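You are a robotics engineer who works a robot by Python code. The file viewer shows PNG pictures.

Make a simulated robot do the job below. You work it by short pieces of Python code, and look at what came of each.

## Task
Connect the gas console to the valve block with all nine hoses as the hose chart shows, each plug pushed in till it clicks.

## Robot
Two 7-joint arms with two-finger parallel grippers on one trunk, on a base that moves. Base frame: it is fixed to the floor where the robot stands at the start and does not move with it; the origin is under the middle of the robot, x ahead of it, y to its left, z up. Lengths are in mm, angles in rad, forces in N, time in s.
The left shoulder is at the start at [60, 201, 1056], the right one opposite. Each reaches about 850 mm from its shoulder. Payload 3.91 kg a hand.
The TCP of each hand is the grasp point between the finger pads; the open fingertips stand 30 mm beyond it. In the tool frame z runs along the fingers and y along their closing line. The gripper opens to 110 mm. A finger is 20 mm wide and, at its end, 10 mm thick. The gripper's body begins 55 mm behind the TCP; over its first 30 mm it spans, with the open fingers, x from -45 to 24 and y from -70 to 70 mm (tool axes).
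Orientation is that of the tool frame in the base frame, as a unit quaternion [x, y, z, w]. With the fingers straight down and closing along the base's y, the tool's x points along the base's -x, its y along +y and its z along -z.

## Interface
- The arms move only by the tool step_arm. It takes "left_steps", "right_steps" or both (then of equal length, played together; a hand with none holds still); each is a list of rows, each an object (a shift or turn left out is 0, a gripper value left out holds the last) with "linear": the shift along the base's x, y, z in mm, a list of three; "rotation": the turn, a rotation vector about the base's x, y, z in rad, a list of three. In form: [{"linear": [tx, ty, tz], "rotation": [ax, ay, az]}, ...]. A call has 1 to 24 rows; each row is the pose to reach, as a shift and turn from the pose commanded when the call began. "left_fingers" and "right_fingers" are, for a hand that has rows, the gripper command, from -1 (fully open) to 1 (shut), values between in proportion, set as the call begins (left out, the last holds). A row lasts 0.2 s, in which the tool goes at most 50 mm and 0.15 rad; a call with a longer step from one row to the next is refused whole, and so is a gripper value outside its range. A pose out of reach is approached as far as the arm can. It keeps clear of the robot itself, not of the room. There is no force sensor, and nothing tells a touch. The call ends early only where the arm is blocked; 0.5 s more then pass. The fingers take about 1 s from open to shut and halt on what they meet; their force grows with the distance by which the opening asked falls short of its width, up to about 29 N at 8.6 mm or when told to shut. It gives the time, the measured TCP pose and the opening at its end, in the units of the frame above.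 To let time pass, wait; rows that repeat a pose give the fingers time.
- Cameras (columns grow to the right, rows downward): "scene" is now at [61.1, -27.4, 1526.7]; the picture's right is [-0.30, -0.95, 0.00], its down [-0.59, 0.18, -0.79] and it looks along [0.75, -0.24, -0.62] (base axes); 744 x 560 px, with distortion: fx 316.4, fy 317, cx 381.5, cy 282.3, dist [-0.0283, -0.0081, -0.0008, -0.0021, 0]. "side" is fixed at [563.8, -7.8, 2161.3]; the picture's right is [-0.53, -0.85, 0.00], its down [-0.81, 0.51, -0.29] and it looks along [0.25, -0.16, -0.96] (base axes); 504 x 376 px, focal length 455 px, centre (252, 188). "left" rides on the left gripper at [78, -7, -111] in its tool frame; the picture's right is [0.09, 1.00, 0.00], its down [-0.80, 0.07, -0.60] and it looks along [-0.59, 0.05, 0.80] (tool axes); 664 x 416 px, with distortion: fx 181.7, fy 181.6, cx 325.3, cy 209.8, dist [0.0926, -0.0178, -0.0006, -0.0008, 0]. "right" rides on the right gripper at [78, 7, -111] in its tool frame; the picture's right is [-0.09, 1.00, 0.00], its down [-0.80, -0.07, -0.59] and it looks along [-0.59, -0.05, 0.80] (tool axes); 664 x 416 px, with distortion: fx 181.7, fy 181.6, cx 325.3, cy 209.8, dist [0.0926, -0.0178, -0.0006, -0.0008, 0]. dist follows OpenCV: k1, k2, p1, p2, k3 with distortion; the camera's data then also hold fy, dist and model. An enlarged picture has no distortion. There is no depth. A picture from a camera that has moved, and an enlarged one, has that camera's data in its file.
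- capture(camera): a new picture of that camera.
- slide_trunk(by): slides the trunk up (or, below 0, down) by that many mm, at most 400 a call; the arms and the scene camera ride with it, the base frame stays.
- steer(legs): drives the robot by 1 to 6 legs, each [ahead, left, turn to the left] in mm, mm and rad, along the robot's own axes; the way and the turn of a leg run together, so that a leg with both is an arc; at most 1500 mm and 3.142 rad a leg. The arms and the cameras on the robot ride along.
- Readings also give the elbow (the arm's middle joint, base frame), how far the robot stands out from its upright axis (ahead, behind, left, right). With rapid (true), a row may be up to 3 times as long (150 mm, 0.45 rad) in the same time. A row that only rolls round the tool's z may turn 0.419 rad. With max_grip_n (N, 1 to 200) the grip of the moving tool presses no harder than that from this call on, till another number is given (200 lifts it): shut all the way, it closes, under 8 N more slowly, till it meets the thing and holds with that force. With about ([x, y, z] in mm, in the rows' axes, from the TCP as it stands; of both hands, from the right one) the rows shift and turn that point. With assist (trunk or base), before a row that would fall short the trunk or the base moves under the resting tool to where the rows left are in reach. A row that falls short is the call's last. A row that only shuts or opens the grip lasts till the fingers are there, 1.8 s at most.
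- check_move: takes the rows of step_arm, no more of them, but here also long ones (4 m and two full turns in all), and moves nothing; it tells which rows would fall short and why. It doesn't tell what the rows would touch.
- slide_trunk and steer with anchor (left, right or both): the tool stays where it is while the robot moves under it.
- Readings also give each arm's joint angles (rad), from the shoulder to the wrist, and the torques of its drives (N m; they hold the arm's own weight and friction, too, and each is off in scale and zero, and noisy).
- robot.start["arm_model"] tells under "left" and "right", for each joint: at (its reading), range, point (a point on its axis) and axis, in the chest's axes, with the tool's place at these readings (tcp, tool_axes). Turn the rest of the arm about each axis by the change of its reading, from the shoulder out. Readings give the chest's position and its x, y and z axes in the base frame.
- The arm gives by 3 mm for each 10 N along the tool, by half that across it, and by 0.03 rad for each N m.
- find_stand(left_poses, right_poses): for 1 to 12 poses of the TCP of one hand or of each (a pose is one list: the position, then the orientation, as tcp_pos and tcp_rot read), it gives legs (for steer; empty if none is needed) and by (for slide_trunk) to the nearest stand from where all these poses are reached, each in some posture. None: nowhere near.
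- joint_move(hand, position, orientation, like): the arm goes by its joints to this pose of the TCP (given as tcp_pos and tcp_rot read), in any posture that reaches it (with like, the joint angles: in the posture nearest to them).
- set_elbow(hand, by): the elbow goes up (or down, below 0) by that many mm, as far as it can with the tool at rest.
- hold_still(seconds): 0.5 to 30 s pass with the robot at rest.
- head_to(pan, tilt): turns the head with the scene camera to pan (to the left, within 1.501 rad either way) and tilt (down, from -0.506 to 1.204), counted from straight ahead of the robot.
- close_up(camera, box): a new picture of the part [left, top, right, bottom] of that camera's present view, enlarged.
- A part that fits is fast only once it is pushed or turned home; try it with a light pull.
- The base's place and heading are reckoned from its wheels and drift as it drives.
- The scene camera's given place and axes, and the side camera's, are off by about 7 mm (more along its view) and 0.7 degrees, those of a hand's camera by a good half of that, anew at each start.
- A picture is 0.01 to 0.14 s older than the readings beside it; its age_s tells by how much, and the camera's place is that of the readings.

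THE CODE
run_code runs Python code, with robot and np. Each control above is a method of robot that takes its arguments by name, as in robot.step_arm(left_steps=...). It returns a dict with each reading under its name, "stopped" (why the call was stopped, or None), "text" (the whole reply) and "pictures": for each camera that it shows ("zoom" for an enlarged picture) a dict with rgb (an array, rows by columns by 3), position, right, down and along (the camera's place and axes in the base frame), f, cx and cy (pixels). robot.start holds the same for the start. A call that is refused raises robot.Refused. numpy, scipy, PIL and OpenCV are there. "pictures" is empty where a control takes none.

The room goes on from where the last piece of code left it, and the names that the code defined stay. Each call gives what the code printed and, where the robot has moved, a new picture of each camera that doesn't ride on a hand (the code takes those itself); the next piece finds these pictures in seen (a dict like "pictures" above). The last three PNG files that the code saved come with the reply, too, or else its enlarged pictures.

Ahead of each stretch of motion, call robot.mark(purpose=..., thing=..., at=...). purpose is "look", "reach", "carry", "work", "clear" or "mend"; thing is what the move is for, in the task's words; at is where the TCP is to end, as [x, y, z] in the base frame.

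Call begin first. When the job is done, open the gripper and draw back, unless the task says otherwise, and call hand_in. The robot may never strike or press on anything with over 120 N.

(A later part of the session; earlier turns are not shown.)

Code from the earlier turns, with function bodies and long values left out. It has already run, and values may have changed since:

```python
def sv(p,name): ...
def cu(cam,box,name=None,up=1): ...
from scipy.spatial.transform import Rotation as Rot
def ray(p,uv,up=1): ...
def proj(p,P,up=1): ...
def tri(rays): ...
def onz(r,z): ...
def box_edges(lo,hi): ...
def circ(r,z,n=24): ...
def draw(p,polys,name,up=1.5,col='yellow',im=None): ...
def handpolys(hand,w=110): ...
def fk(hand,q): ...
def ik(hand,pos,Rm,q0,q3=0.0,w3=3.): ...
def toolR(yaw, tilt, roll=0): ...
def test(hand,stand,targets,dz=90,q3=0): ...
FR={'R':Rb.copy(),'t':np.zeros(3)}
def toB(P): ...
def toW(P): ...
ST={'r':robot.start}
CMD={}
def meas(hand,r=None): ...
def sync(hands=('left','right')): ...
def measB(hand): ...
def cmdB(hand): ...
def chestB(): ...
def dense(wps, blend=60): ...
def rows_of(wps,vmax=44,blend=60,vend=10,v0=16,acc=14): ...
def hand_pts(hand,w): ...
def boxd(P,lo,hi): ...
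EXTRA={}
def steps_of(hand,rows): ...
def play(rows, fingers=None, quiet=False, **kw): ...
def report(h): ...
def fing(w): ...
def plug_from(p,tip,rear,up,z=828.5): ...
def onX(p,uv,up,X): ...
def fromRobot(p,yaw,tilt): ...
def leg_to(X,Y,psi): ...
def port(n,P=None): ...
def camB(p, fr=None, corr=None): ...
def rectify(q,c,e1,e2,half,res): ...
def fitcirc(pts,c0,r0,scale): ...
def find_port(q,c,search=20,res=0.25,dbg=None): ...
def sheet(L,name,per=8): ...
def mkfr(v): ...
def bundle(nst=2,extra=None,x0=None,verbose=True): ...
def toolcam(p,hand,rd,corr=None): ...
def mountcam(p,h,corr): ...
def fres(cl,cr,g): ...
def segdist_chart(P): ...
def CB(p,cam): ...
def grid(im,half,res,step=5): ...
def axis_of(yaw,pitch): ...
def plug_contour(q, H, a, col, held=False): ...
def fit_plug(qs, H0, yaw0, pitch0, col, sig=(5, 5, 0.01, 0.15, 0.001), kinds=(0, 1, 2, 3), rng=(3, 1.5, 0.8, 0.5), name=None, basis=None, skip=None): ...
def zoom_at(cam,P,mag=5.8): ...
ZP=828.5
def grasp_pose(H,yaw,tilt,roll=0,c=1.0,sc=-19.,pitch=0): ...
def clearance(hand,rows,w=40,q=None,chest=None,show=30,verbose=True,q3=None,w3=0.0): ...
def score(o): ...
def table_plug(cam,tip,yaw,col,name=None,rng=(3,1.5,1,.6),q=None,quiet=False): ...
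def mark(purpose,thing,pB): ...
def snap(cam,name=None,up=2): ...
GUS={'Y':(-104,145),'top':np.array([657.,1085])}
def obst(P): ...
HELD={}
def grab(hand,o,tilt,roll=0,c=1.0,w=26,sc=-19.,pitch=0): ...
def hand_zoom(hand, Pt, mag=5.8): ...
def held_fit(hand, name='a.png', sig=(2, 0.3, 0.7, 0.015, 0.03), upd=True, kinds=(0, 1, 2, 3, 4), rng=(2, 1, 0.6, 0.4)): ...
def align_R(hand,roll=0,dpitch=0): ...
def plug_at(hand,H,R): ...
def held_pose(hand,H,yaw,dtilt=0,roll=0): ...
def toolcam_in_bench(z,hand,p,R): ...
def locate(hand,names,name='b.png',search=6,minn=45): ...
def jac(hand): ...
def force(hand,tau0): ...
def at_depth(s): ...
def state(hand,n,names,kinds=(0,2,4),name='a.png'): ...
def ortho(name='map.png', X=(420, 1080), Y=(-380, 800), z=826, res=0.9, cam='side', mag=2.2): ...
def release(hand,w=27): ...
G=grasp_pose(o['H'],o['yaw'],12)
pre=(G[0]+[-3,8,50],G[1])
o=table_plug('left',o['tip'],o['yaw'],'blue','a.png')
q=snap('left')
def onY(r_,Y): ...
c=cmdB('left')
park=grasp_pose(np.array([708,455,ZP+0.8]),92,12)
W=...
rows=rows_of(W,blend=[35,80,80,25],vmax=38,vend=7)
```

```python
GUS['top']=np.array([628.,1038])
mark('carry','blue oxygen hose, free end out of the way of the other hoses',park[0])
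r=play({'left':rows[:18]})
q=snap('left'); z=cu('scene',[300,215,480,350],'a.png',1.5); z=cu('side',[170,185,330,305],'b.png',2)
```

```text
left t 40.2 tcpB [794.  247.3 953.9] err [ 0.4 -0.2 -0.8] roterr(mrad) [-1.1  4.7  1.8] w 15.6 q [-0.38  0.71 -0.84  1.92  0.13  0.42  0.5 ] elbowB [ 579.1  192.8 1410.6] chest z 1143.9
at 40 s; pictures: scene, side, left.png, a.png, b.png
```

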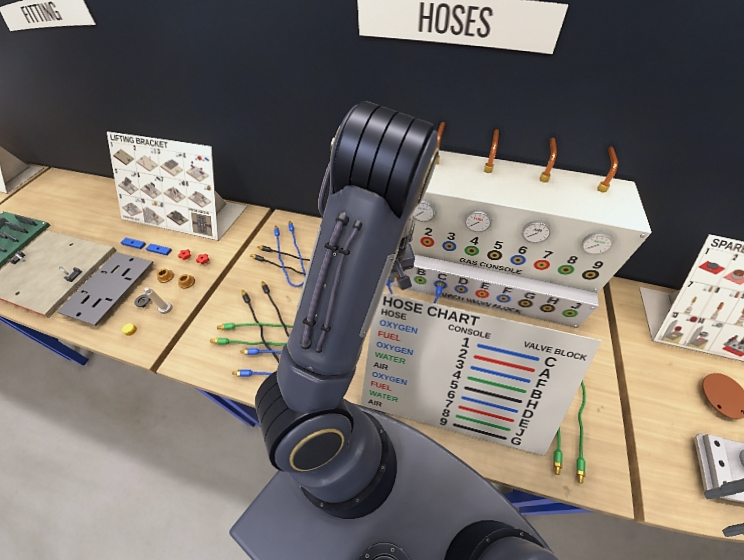

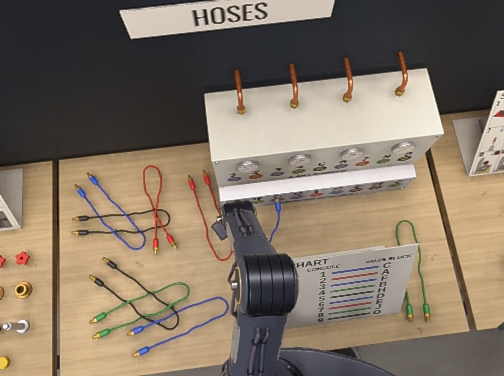

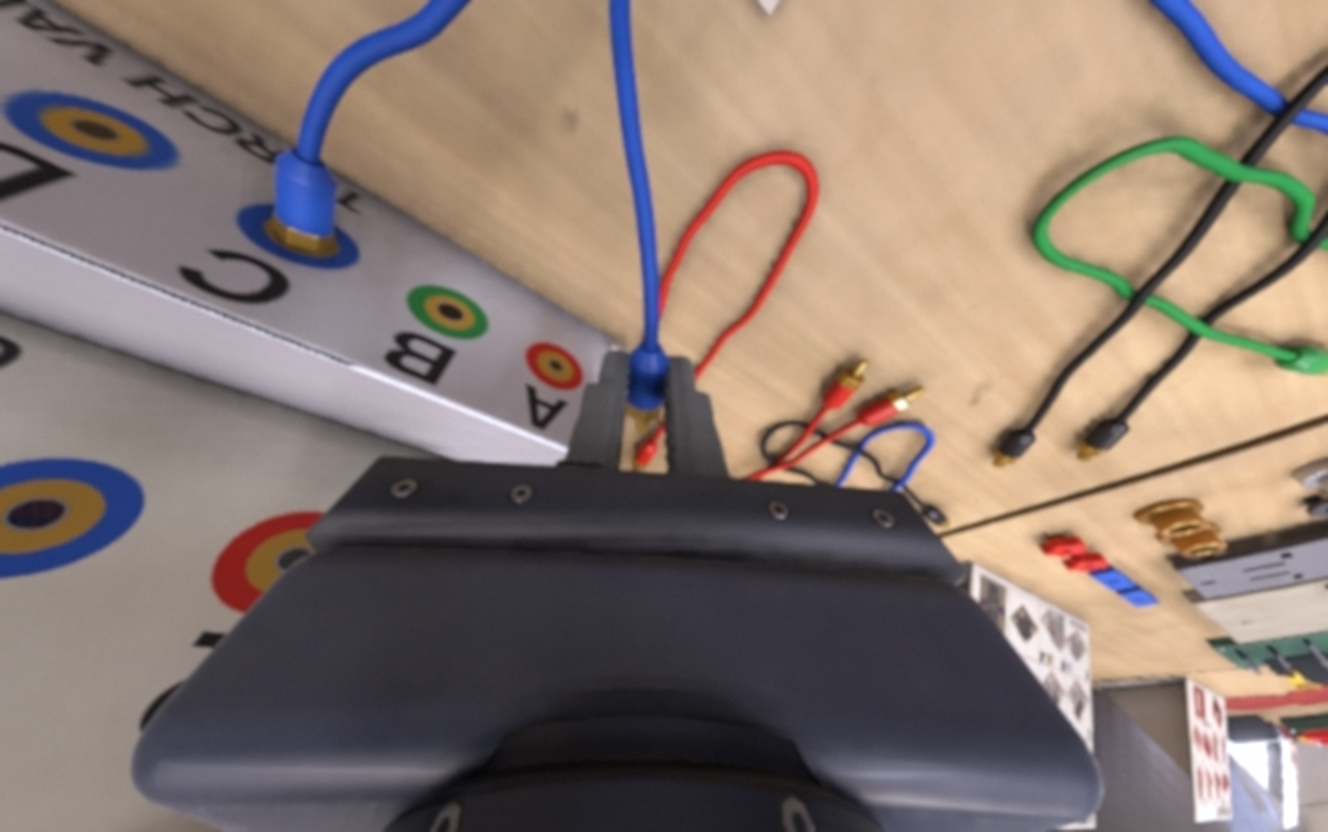

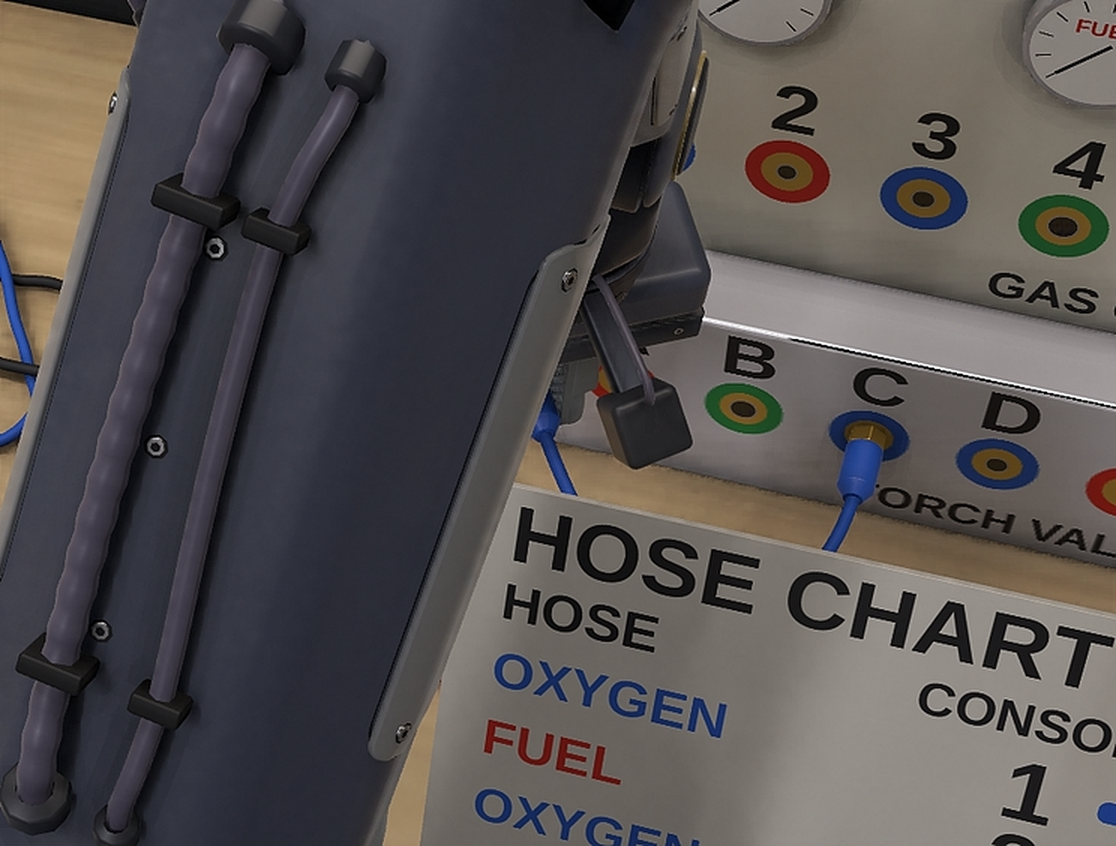

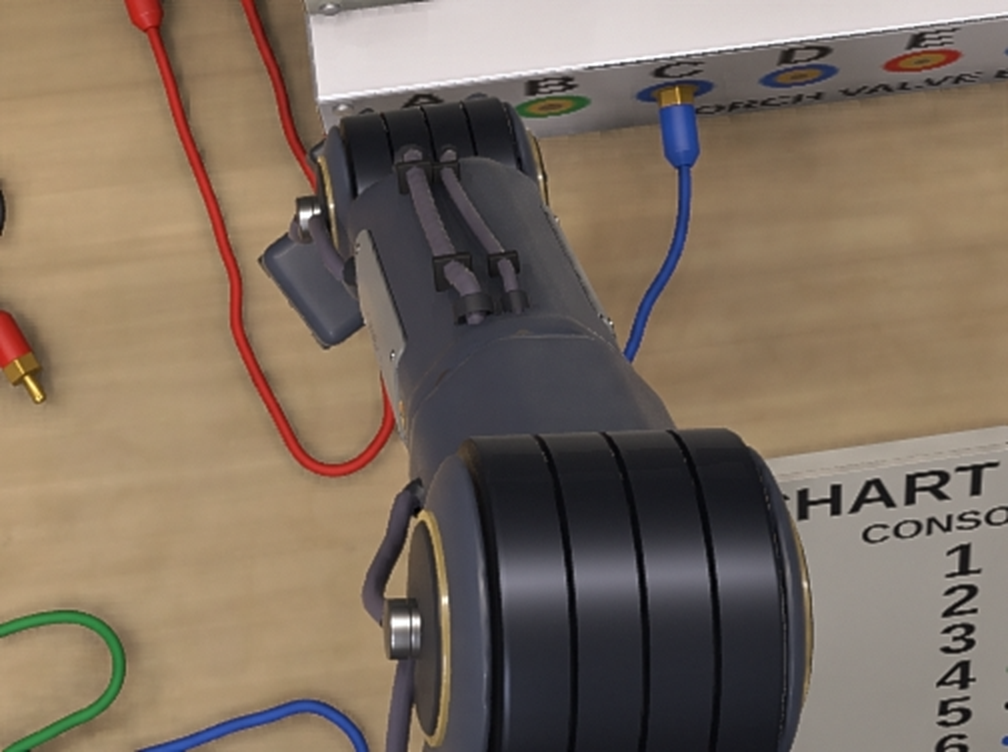

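```python
r=play({'left':rows[18:]})
f=held_fit('left','a.png'); q=snap('left'); ortho(X=(460,1060),Y=(-50,780),res=0.7,mag=3)
```

```text
left t 43.1 tcpB [709.  431.2 854.1] err [0.2 0.4 0.6] roterr(mrad) [ 1.5  5.1 -5.5] w 15.6 q [ 0.15  0.85 -0.83  1.96  0.5   0.24  0.82] elbowB [ 656.6  275.2 1339.8] chest z 1142.4
held: dH [ 0.8 -0.1 -0.5] dtip [ 0.8 -0.2 -0.3] yaw -0.6 pitch 0.8 [{0: (19, 0.02), 1: (10, -0.01), 2: (19, -0.04), 3: (13, -0.0), 4: (3, 0.15)}]
at 46 s; pictures: scene, side, a.png, left.png, map.png
```

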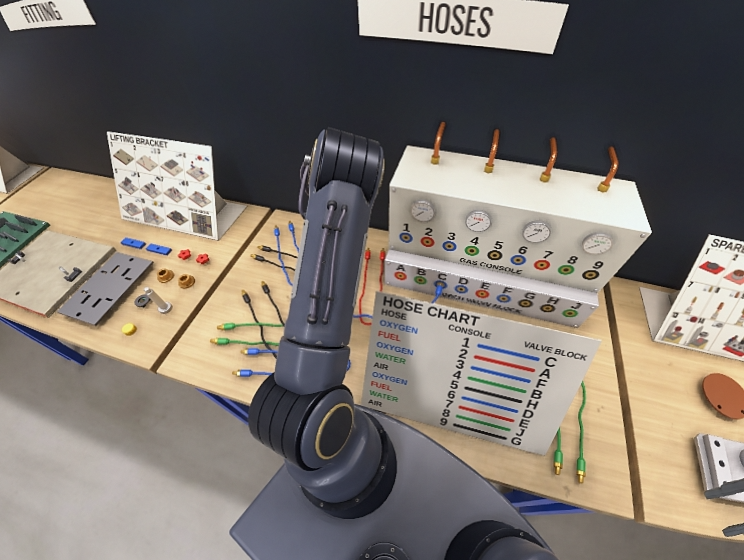

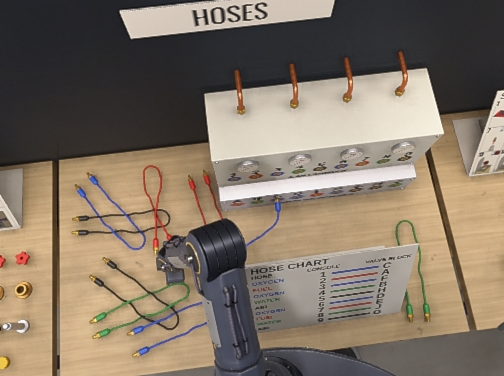

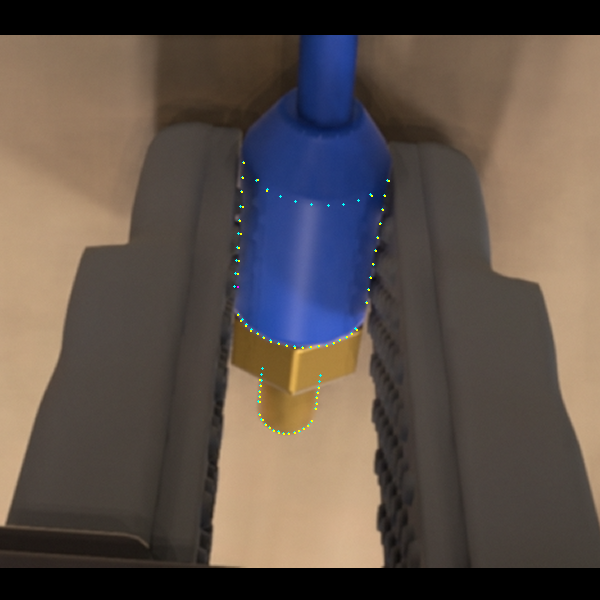

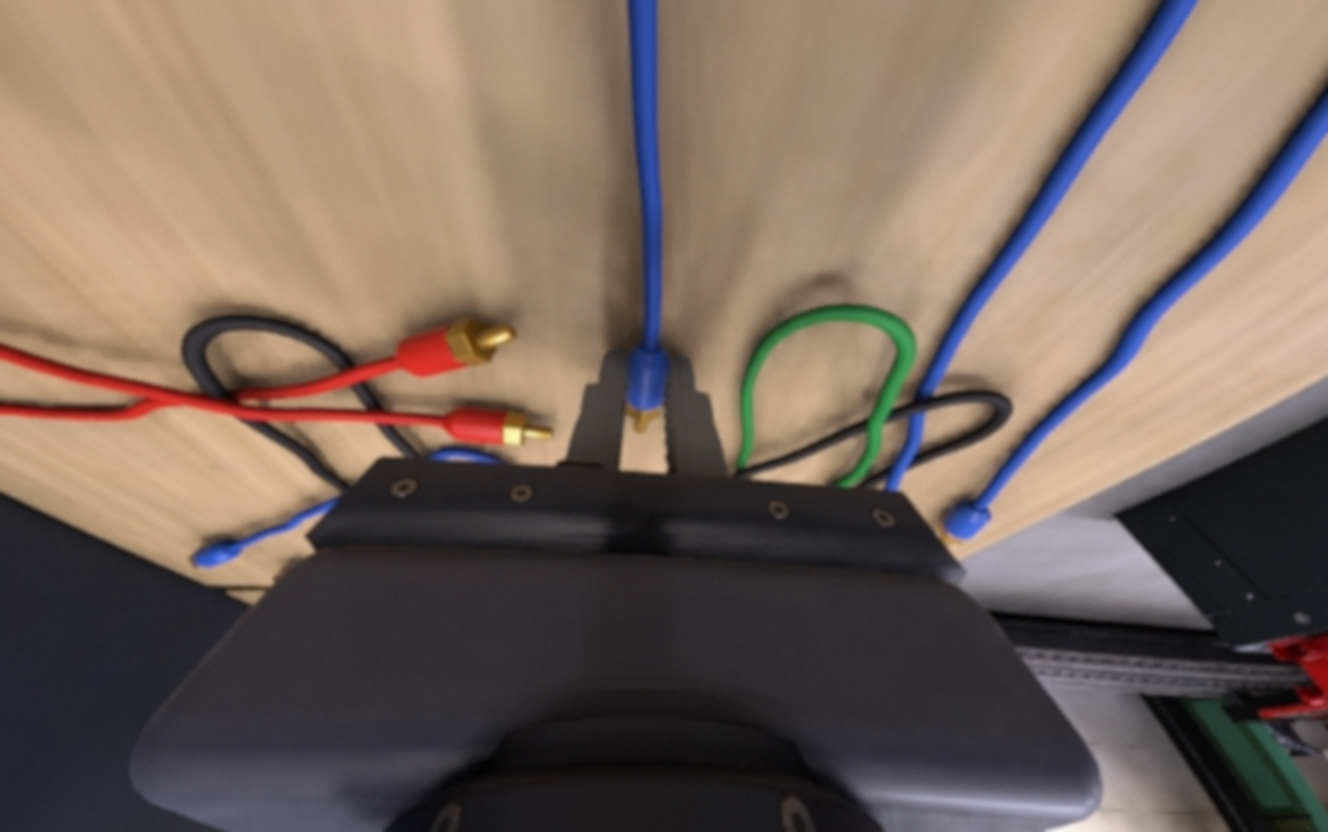

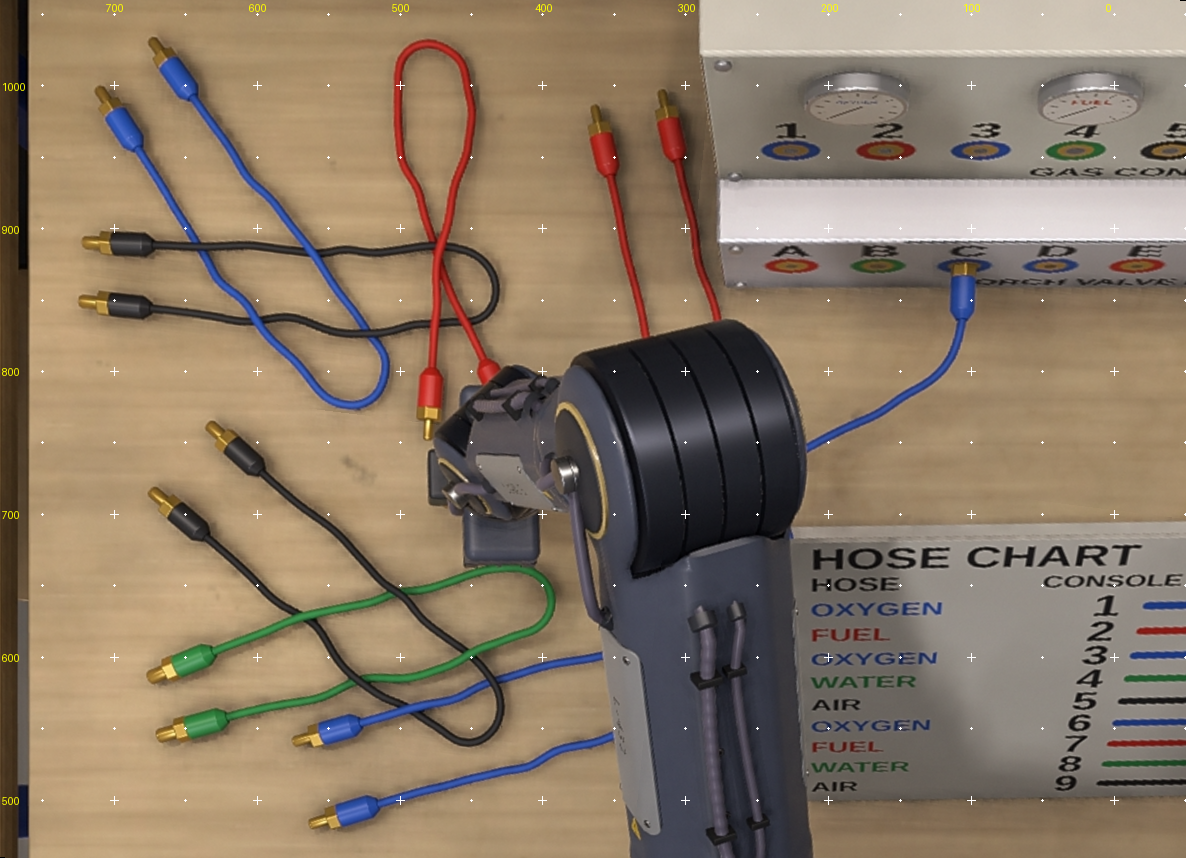

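```python
o=table_plug('side',(848.4,723.5),84,'black','a.png')
TILT=20
G=grasp_pose(o['H'],o['yaw'],TILT); pre=(G[0]+[-1,-12,50],G[1]); c=cmdB('left')
W=[c,(c[0]+[0,-6,50],c[1]),(np.array([790,580,925.]),toolR(87,17)),pre]
rows=rows_of(W,blend=[25,60]); qs=clearance('left',rows+[G],30)
def fake_held(hand,o,G,tilt): HELD[hand]={'H':G[1].T@(o['H']-G[0]),'a':G[1].T@o['a'],'col':o['col'],'tilt':tilt}
fake_held('left',o,G,TILT); P=port('H')
W2=[G,(G[0]+[0,0,60],G[1]),held_pose('left',(860,640,1100),65,25),held_pose('left',(840,570,1370),40,55)]
r2=rows_of(W2,blend=[30,100]); qs=clearance('left',r2[1:],16,q=qs[-1])
W3=[W2[-1],held_pose('left',(830,380,1260),10,20),held_pose('left',(845,200,1080),-15,-8),held_pose('left',(850,0,980),-15,-5),held_pose('left',(835,-165,925),0),held_pose('left',P-[24,0,0],0)]
r3=rows_of(W3,blend=[100,100,100,30]); qs=clearance('left',r3,16,q=qs[-1])
qs=clearance('left',[held_pose('left',P+[10,0,0],0)],16,q=qs[-1])
```

```text
side black tip [849.  723.1 828.5] yaw 84.0 [{0: (20, -0.12), 1: (14, 0.04), 2: (19, -0.05), 3: (5, -0.26)}]
11 rows; {'fing-table': (1, 10)} | q_end [ 0.7   1.14 -0.85  0.9   0.43  0.73  0.67] elbow [ 684.8  393.5 1208.2] min|q6| 0.28 max dq 0.16
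14 rows; {} | q_end [-1.22  0.41 -2.25  1.73 -0.13  0.06  0.27] elbow [ 423.5  227.  1477.3] min|q6| 0.06 max dq 0.20
24 rows; {'fing-valve': (28, 19), 'body-gauge': (23, 14), 'cam-chart': (27, 18), 'fore-chart': (-12, 23), 'reach-': (-248, 23)} | q_end [-2.25 -1.47 -1.89  1.97 -2.11  1.08  1.46] elbow [ 670.2  424.4 1086.5] min|q6| 0.10 max dq 0.38
1 rows; {'fing-valve': (-2, 0), 'fore-chart': (-2, 0), 'reach-': (-252, 0)} | q_end [-2.25 -1.47 -1.88  1.92 -2.1   1.06  1.41] elbow [ 670.2  424.4 1086.5] min|q6| 1.06 max dq 0.00
at 46 s; pictures: a.png
```

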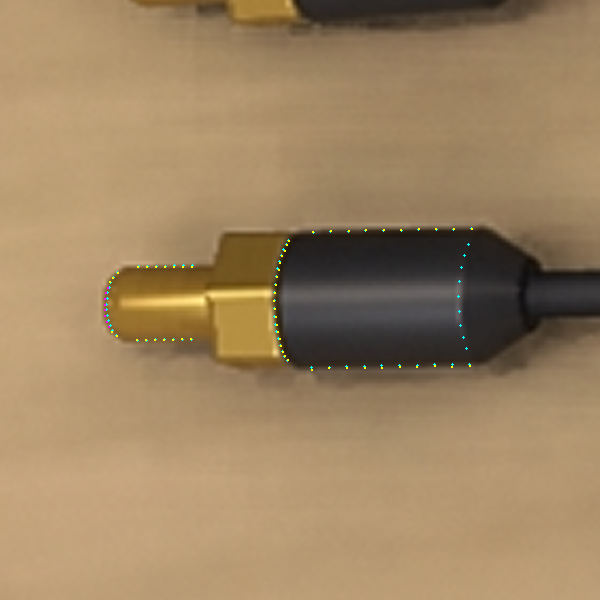

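```python
def solve(hand,pose,q3=0.0,q0=None):
    c,Rc=chestB(); q=np.array(ST['r'][hand+'_joint angles'] if q0 is None else q0,float)
    if q0 is None: q=np.array([0.3,0.9,0,1.5,-0.7 if hand=='left' else -0.4,0.6,q[6]])
    q[2]=q3
    for i in range(4): q,e=ik(hand,Rc.T@(pose[0]-c),Rc.T@pose[1],q,q3,w3=20)
    return q,e
def jpath(hand,qa,qb,n=14):
    c,Rc=chestB(); out=[]
    for s in np.linspace(0,1,n):
        p,R,_=fk(hand,qa+(qb-qa)*s); out.append((Rc@p+c,Rc@R))
    return out
for q3 in (0.0,0.3):
    qp,e=solve('left',pre,q3); print('q3',q3,np.round(qp,2).tolist(),e)
    qs=clearance('left',[G],30,q=qp)
    W2=[G,(G[0]+[0,0,60],G[1]),held_pose('left',(860,640,1100),70,5),held_pose('left',(820,560,1350),40,25)]
    r2=rows_of(W2,blend=[30,100]); qs=clearance('left',r2[1:],16,q=qs[-1])
    W3=[W2[-1],held_pose('left',(830,380,1260),10,5),held_pose('left',(835,200,1080),-10,-12),held_pose('left',(845,0,980),-10,-8),held_pose('left',(835,-165,925),0),held_pose('left',P-[24,0,0],0)]
    r3=rows_of(W3,blend=[100,100,100,30]); qs=clearance('left',r3,16,q=qs[-1])
    qs=clearance('left',[held_pose('left',P+[10,0,0],0)],16,q=qs[-1])
qp,e=solve('left',pre,0.15)
qa=clearance('left',[(c[0]+[0,-6,55],c[1])],30)[-1]
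print(np.array([p for p,R in jpath('left',qa,qp)]).T)
```

```text
q3 0.0 [0.99, 0.88, -0.0, 0.99, -0.62, 0.8, 1.17] 3.756726436121203e-12
1 rows; {'fing-table': (1, 0)} | q_end [ 1.02  1.01 -0.    0.9  -0.62  0.76  1.16] elbow [ 624.   475.9 1228.3] min|q6| 0.76 max dq 0.00
14 rows; {} | q_end [ 0.77 -0.12  0.17  1.36 -0.59  0.97  0.46] elbow [ 387.4  347.3 1467.5] min|q6| 0.82 max dq 0.10
23 rows; {'body-gauge': (27, 14), 'cam-chart': (26, 17), 'fore-chart': (28, 22)} | q_end [-0.41  1.33  0.16  1.05 -0.98  0.91  1.41] elbow [ 635.6   62.9 1263.3] min|q6| 0.89 max dq 0.12
1 rows; {'fing-valve': (-2, 0)} | q_end [-0.36  1.38  0.18  0.91 -0.96  0.95  1.3 ] elbow [ 645.4   64.5 1243.2] min|q6| 0.95 max dq 0.00
q3 0.3 [1.12, 0.9, 0.3, 0.99, -0.9, 0.89, 1.29] 4.78389293875066e-12
1 rows; {'fing-table': (1, 0)} | q_end [ 1.14  1.02  0.29  0.9  -0.92  0.84  1.28] elbow [ 602.2  500.7 1218. ] min|q6| 0.84 max dq 0.00
14 rows; {} | q_end [ 1.11 -0.13  0.45  1.36 -0.51  0.94  0.41] elbow [ 391.9  333.5 1471.1] min|q6| 0.89 max dq 0.13
23 rows; {'body-gauge': (27, 14), 'cam-chart': (26, 17), 'fore-chart': (30, 22)} | q_end [-0.3   1.36  0.37  1.05 -1.2   1.01  1.47] elbow [ 657.3   82.7 1244.2] min|q6| 0.96 max dq 0.12
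1 rows; {'fing-valve': (-2, 0)} | q_end [-0.28  1.41  0.39  0.91 -1.18  1.04  1.35] elbow [ 662.9   82.  1226.1] min|q6| 1.04 max dq 0.00
1 rows; {} | q_end [-0.04  0.75 -1.    2.    0.43  0.38  0.88] elbow [ 626.9  247.  1377.6] min|q6| 0.38 max dq 0.00
[[708.9 724.  738.8 753.4 767.9 782.2 796.2 809.6 822.1 832.9 841.4 846.7 847.8 843.7]
 [424.9 427.7 431.9 437.9 446.  456.7 470.3 487.2 507.7 532.1 560.5 593.1 629.5 669.5]
 [908.5 898.  888.3 879.7 872.5 867.  863.2 861.5 862.  864.9 870.4 878.5 889.4 902.9]]
at 46 s; pictures: none, as the robot has not moved
```

```python
def jmove(hand,pose,q):
    r=robot.joint_move(hand=hand,position=[float(v) for v in toW(pose[0])],orientation=[float(v) for v in Rot.from_matrix(FR['R']@pose[1]).as_quat()],like=[float(v) for v in q])
    ST['r']=r; CMD[hand]=(toW(pose[0]),FR['R']@pose[1])
    if r['stopped']: print('STOPPED',r['stopped']); sync([hand])
    report(hand); return r
c=cmdB('left'); up=(c[0]+[8,10,105],c[1])
mark('clear','blue hose, free plug',up[0])
play({'left':[c]},fingers={'left':fing(32)},quiet=True)
play({'left':rows_of([c,up],vend=25)})
pre=(G[0]+[-1,-16,72],G[1]); qp,e=solve('left',pre,0.1)
print(np.array([p for p,R in jpath('left',np.array(ST['r']['left_joint angles']),qp)]).T)
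mark('reach','black air hose, first plug',G[0])
r=jmove('left',pre,qp)
o=table_plug('left',o['tip'],o['yaw'],'black','a.png'); ortho(X=(460,1060),Y=(-50,780),res=0.7,mag=3)
```

```text
left t 48.7 tcpB [715.8 442.  957.3] err [-1.1  1.1 -1.2] roterr(mrad) [-6.8  2.3  3.1] w 32.4 q [-0.15  0.68 -1.17  1.96  0.38  0.54  0.86] elbowB [ 601.7  238.1 1403. ] chest z 1142.3
[[713.9 727.5 740.9 754.2 767.4 780.6 793.5 805.9 817.6 828.1 836.7 842.8 845.4 843.6]
 [441.9 447.8 454.5 462.1 471.  481.5 494.  508.8 526.4 547.1 571.2 599.  630.4 665.4]
 [958.  948.2 938.4 929.1 920.6 913.1 907.1 902.7 900.3 900.1 902.4 907.2 914.7 925. ]]
left t 51.9 tcpB [843.8 664.9 925.3] err [ 0.1 -0.6  0.4] roterr(mrad) [-2.9 -2.6 -5.6] w 32.4 q [ 1.    0.83  0.05  1.03 -0.65  0.84  1.18] elbowB [ 603.   465.5 1286.7] chest z 1143.1
left black tip [847.7 723.9 828.5] yaw 84.4 [{0: (20, 0.01), 1: (12, 0.03), 2: (19, -0.03), 3: (12, -0.16)}]
at 52 s; pictures: scene, side, a.png, map.png
```

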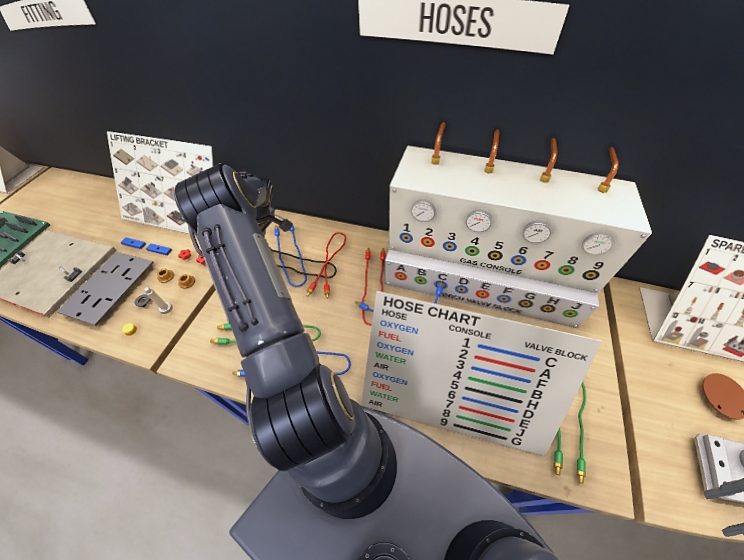

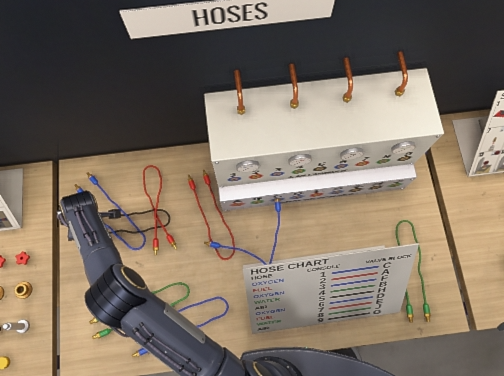

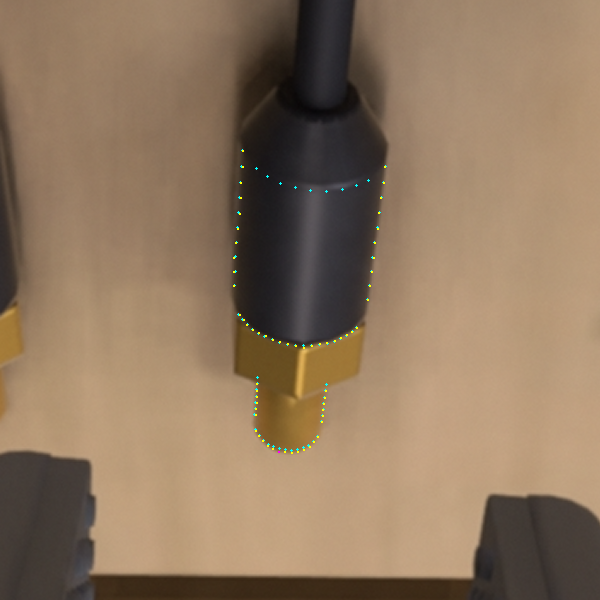

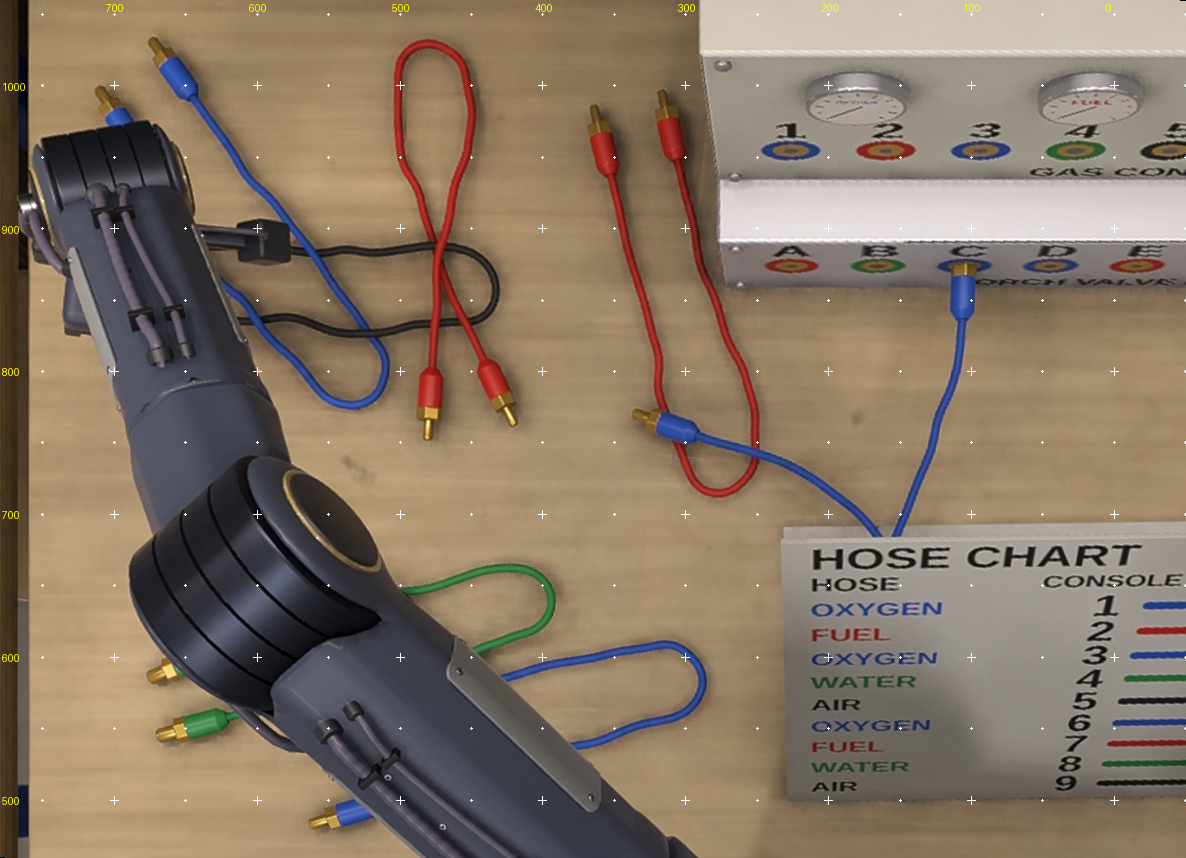

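```python
grab('left',o,20)
f=held_fit('left','a.png')
c=cmdB('left')
W2=[c,(c[0]+[0,0,60],c[1]),held_pose('left',(860,645,1100),70,5),held_pose('left',(820,560,1350),40,25)]
r2=rows_of(W2,blend=[30,100],vmax=36); print(len(r2))
mark('carry','black air hose, draw it out of the other hoses',W2[-1][0])
r=play({'left':r2[:10]})
ortho(X=(460,1060),Y=(-50,780),res=0.7,mag=3); z=cu('scene',[215,170,415,340],'b.png',1.5)
```

```text
down err [ 0.2  0.1 -0.5]
left t 54.2 tcpB [843.9 682.5 852.1] err [ 0.3  0.2 -0.8] roterr(mrad) [5.2 6.8 0.9] w 15.8 q [ 1.03  1.01  0.02  0.9  -0.65  0.77  1.18] elbowB [ 620.8  478.3 1227.1] chest z 1143.1
held: dH [ 0.9 -0.2  0.3] dtip [ 0.9 -0.4  0.3] yaw -0.8 pitch 0.1 [{0: (15, -0.0), 1: (5, 0.05), 2: (19, -0.0), 3: (13, -0.0), 4: (1, 0.1)}]
17
left t 58.2 tcpB [ 837.4  602.  1166.7] err [0.6 0.8 0.6] roterr(mrad) [0.4 1.6 0.9] w 15.7 q [ 0.87  0.3   0.13  1.28 -0.7   0.97  0.92] elbowB [ 508.5  403.9 1422. ] chest z 1143.3
at 59 s; pictures: scene, side, a.png, map.png, b.png
```

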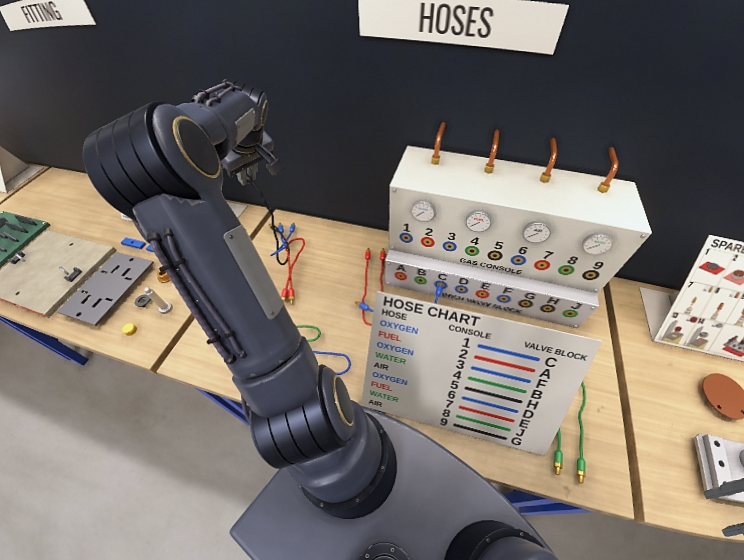

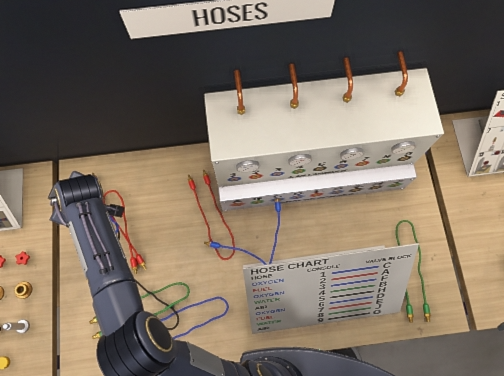

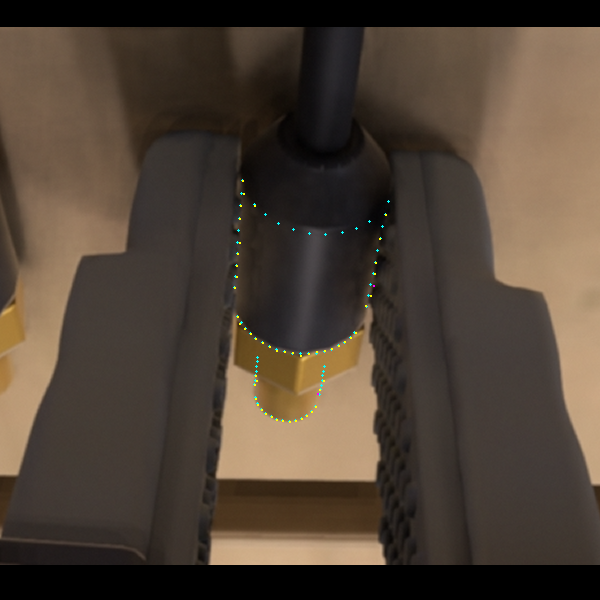

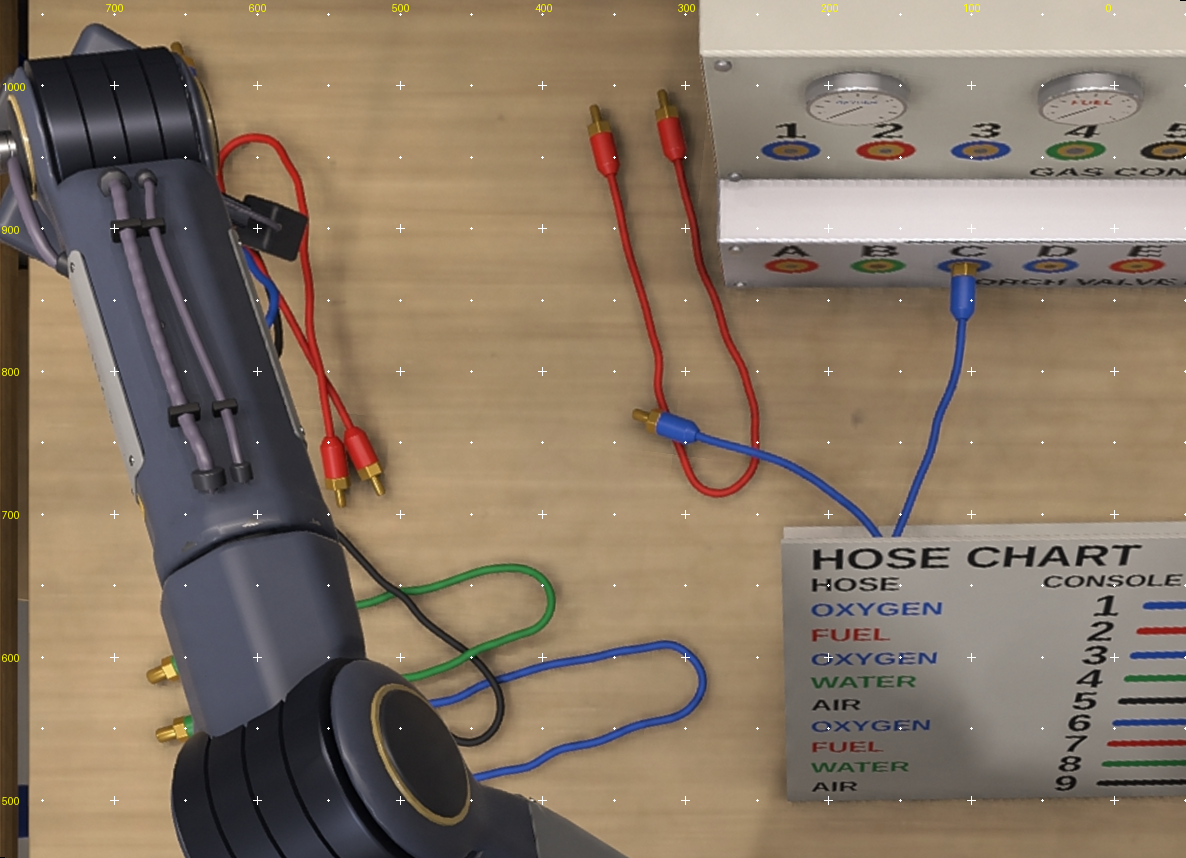

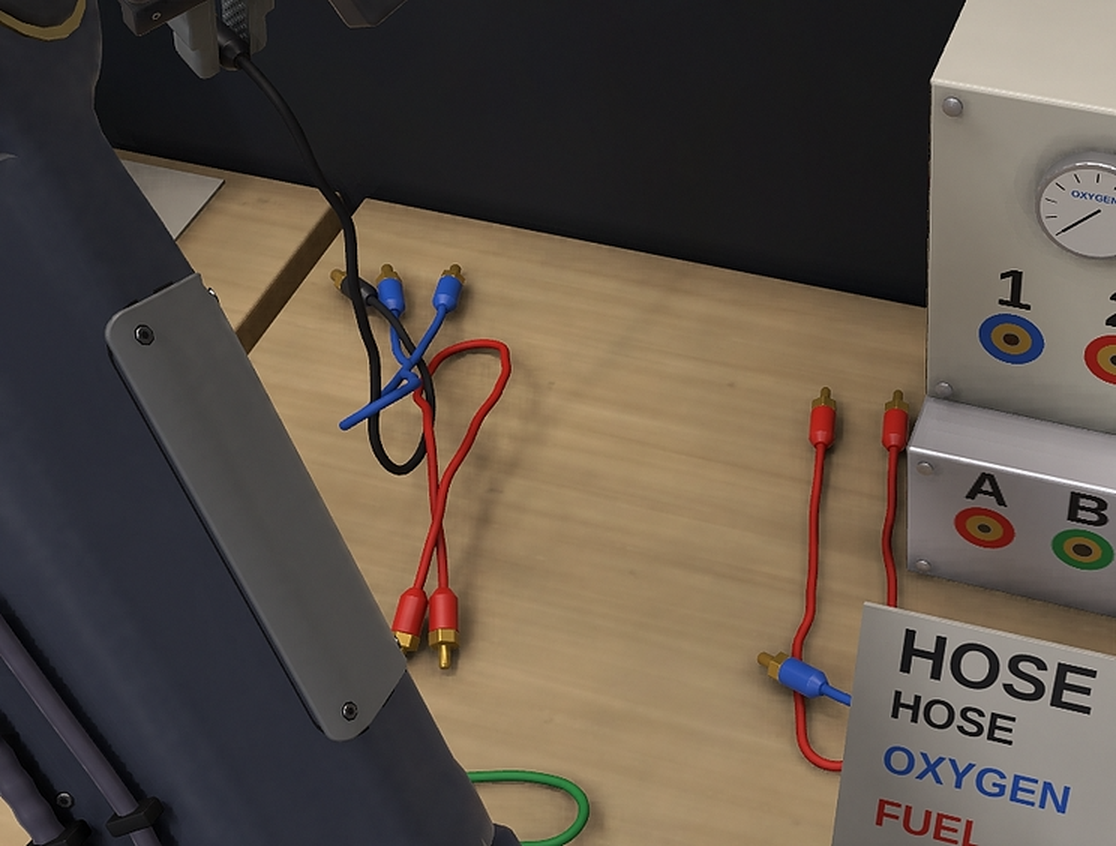

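```python
z=cu('scene',[245,205,325,290],'b.png',1.8); q=snap('left'); z=cu('left',[200,0,450,160],'c.png',2)
```

```text
at 59 s; pictures: b.png, left.png, c.png
```

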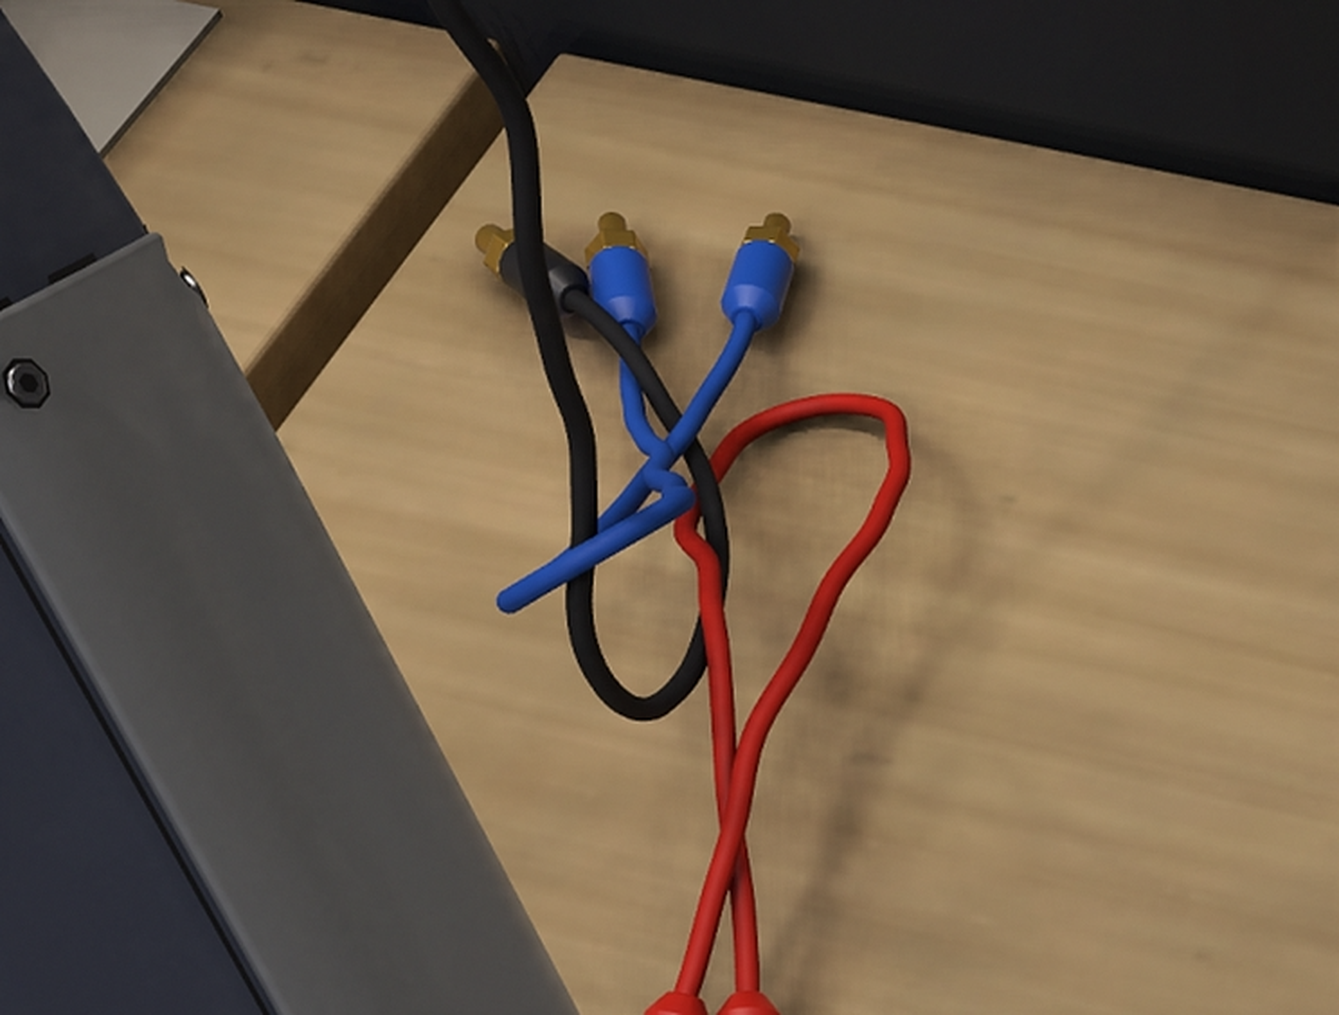

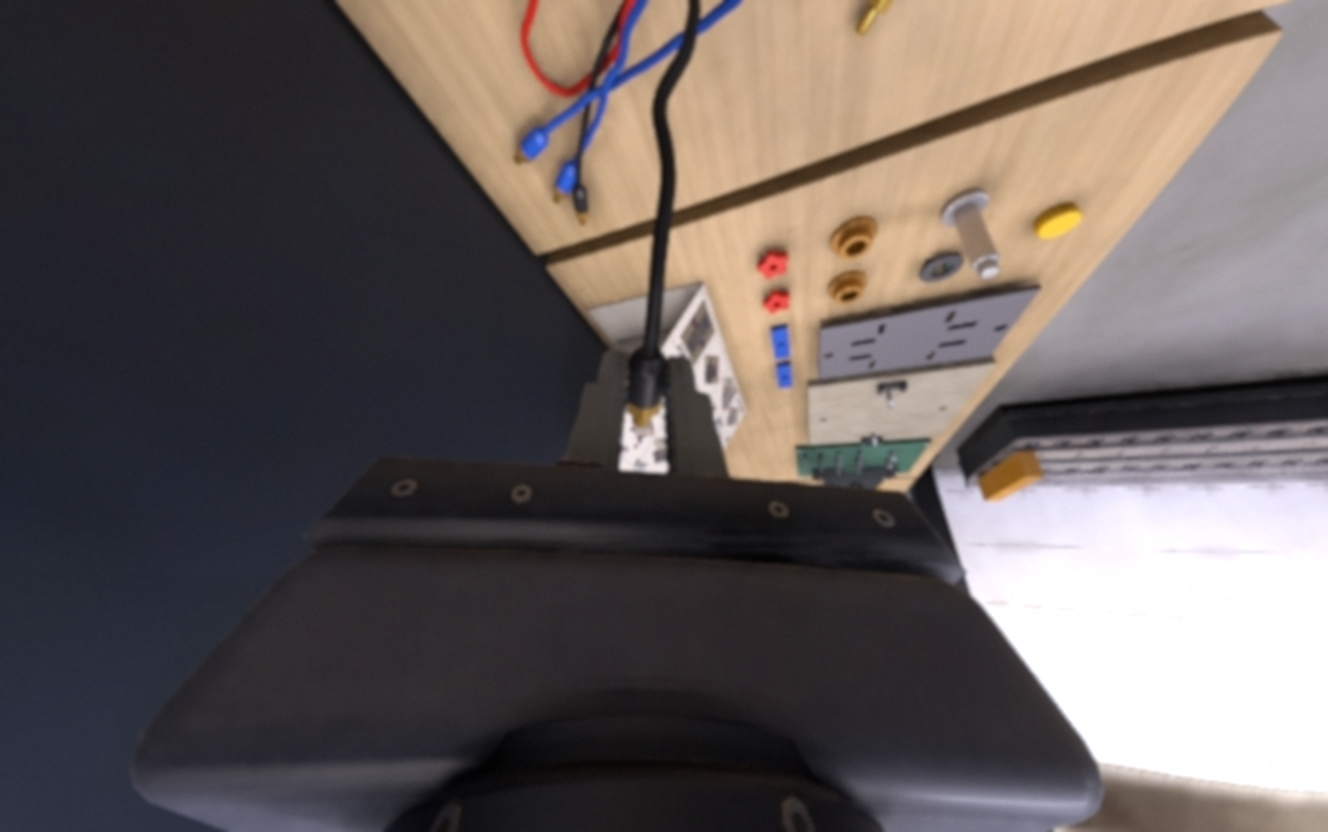

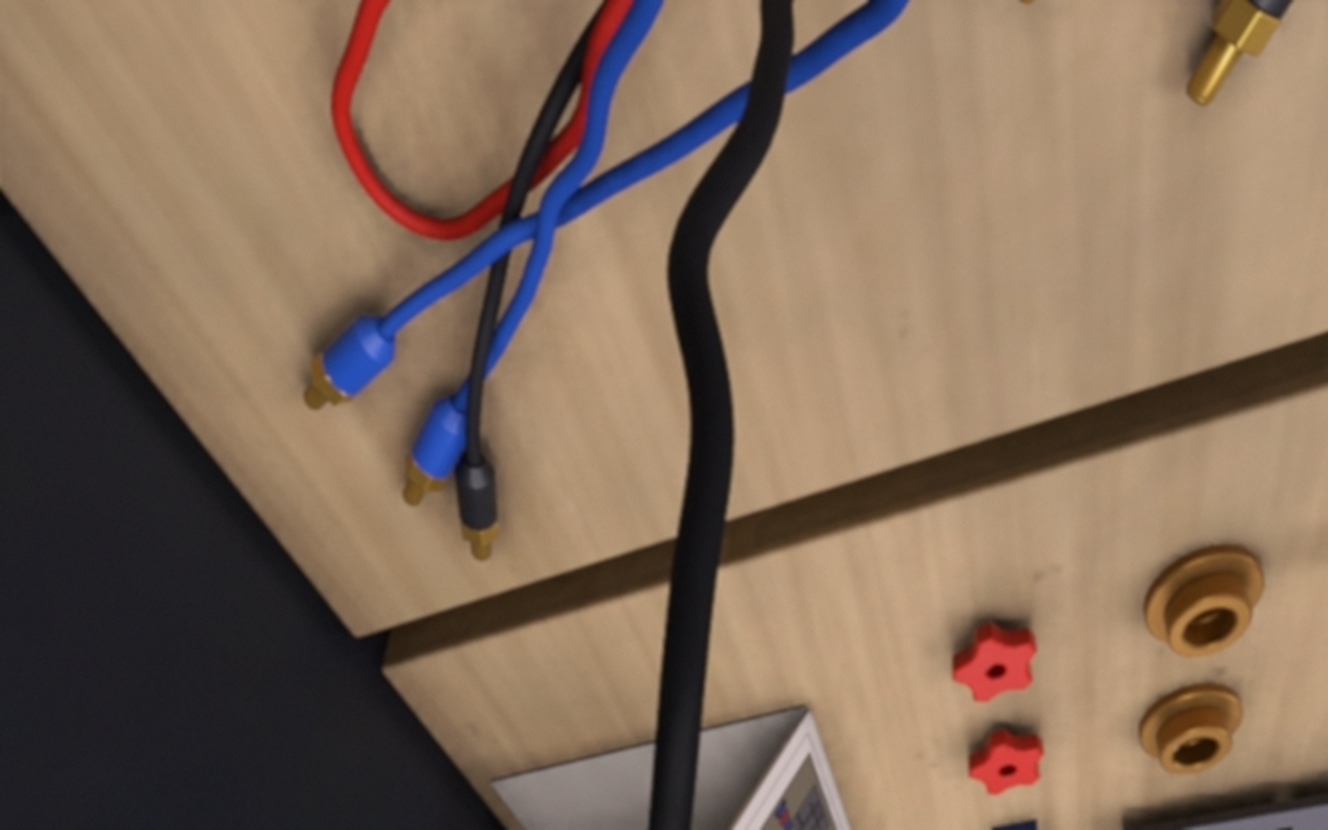

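```python
r2=rows_of([cmdB('left'),held_pose('left',(810,555,1370),40,25)],vmax=30); qs=clearance('left',r2,16)
r=play({'left':r2})
z=cu('scene',[215,120,415,320],'b.png',1.5); ortho(X=(460,1060),Y=(-50,780),res=0.7,mag=3); q=snap('left')
```

```text
10 rows; {} | q_end [ 0.8  -0.14  0.2   1.33 -0.58  1.02  0.44] elbow [ 379.6  341.8 1469.5] min|q6| 0.96 max dq 0.06
left t 61.1 tcpB [ 782.3  532.1 1380.4] err [0.2 0.3 0.7] roterr(mrad) [-5.6  6.1 -2.7] w 15.7 q [ 0.77 -0.14  0.18  1.33 -0.57  1.03  0.43] elbowB [ 380.3  341.7 1469.9] chest z 1144.2
at 67 s; pictures: scene, side, b.png, map.png, left.png
```

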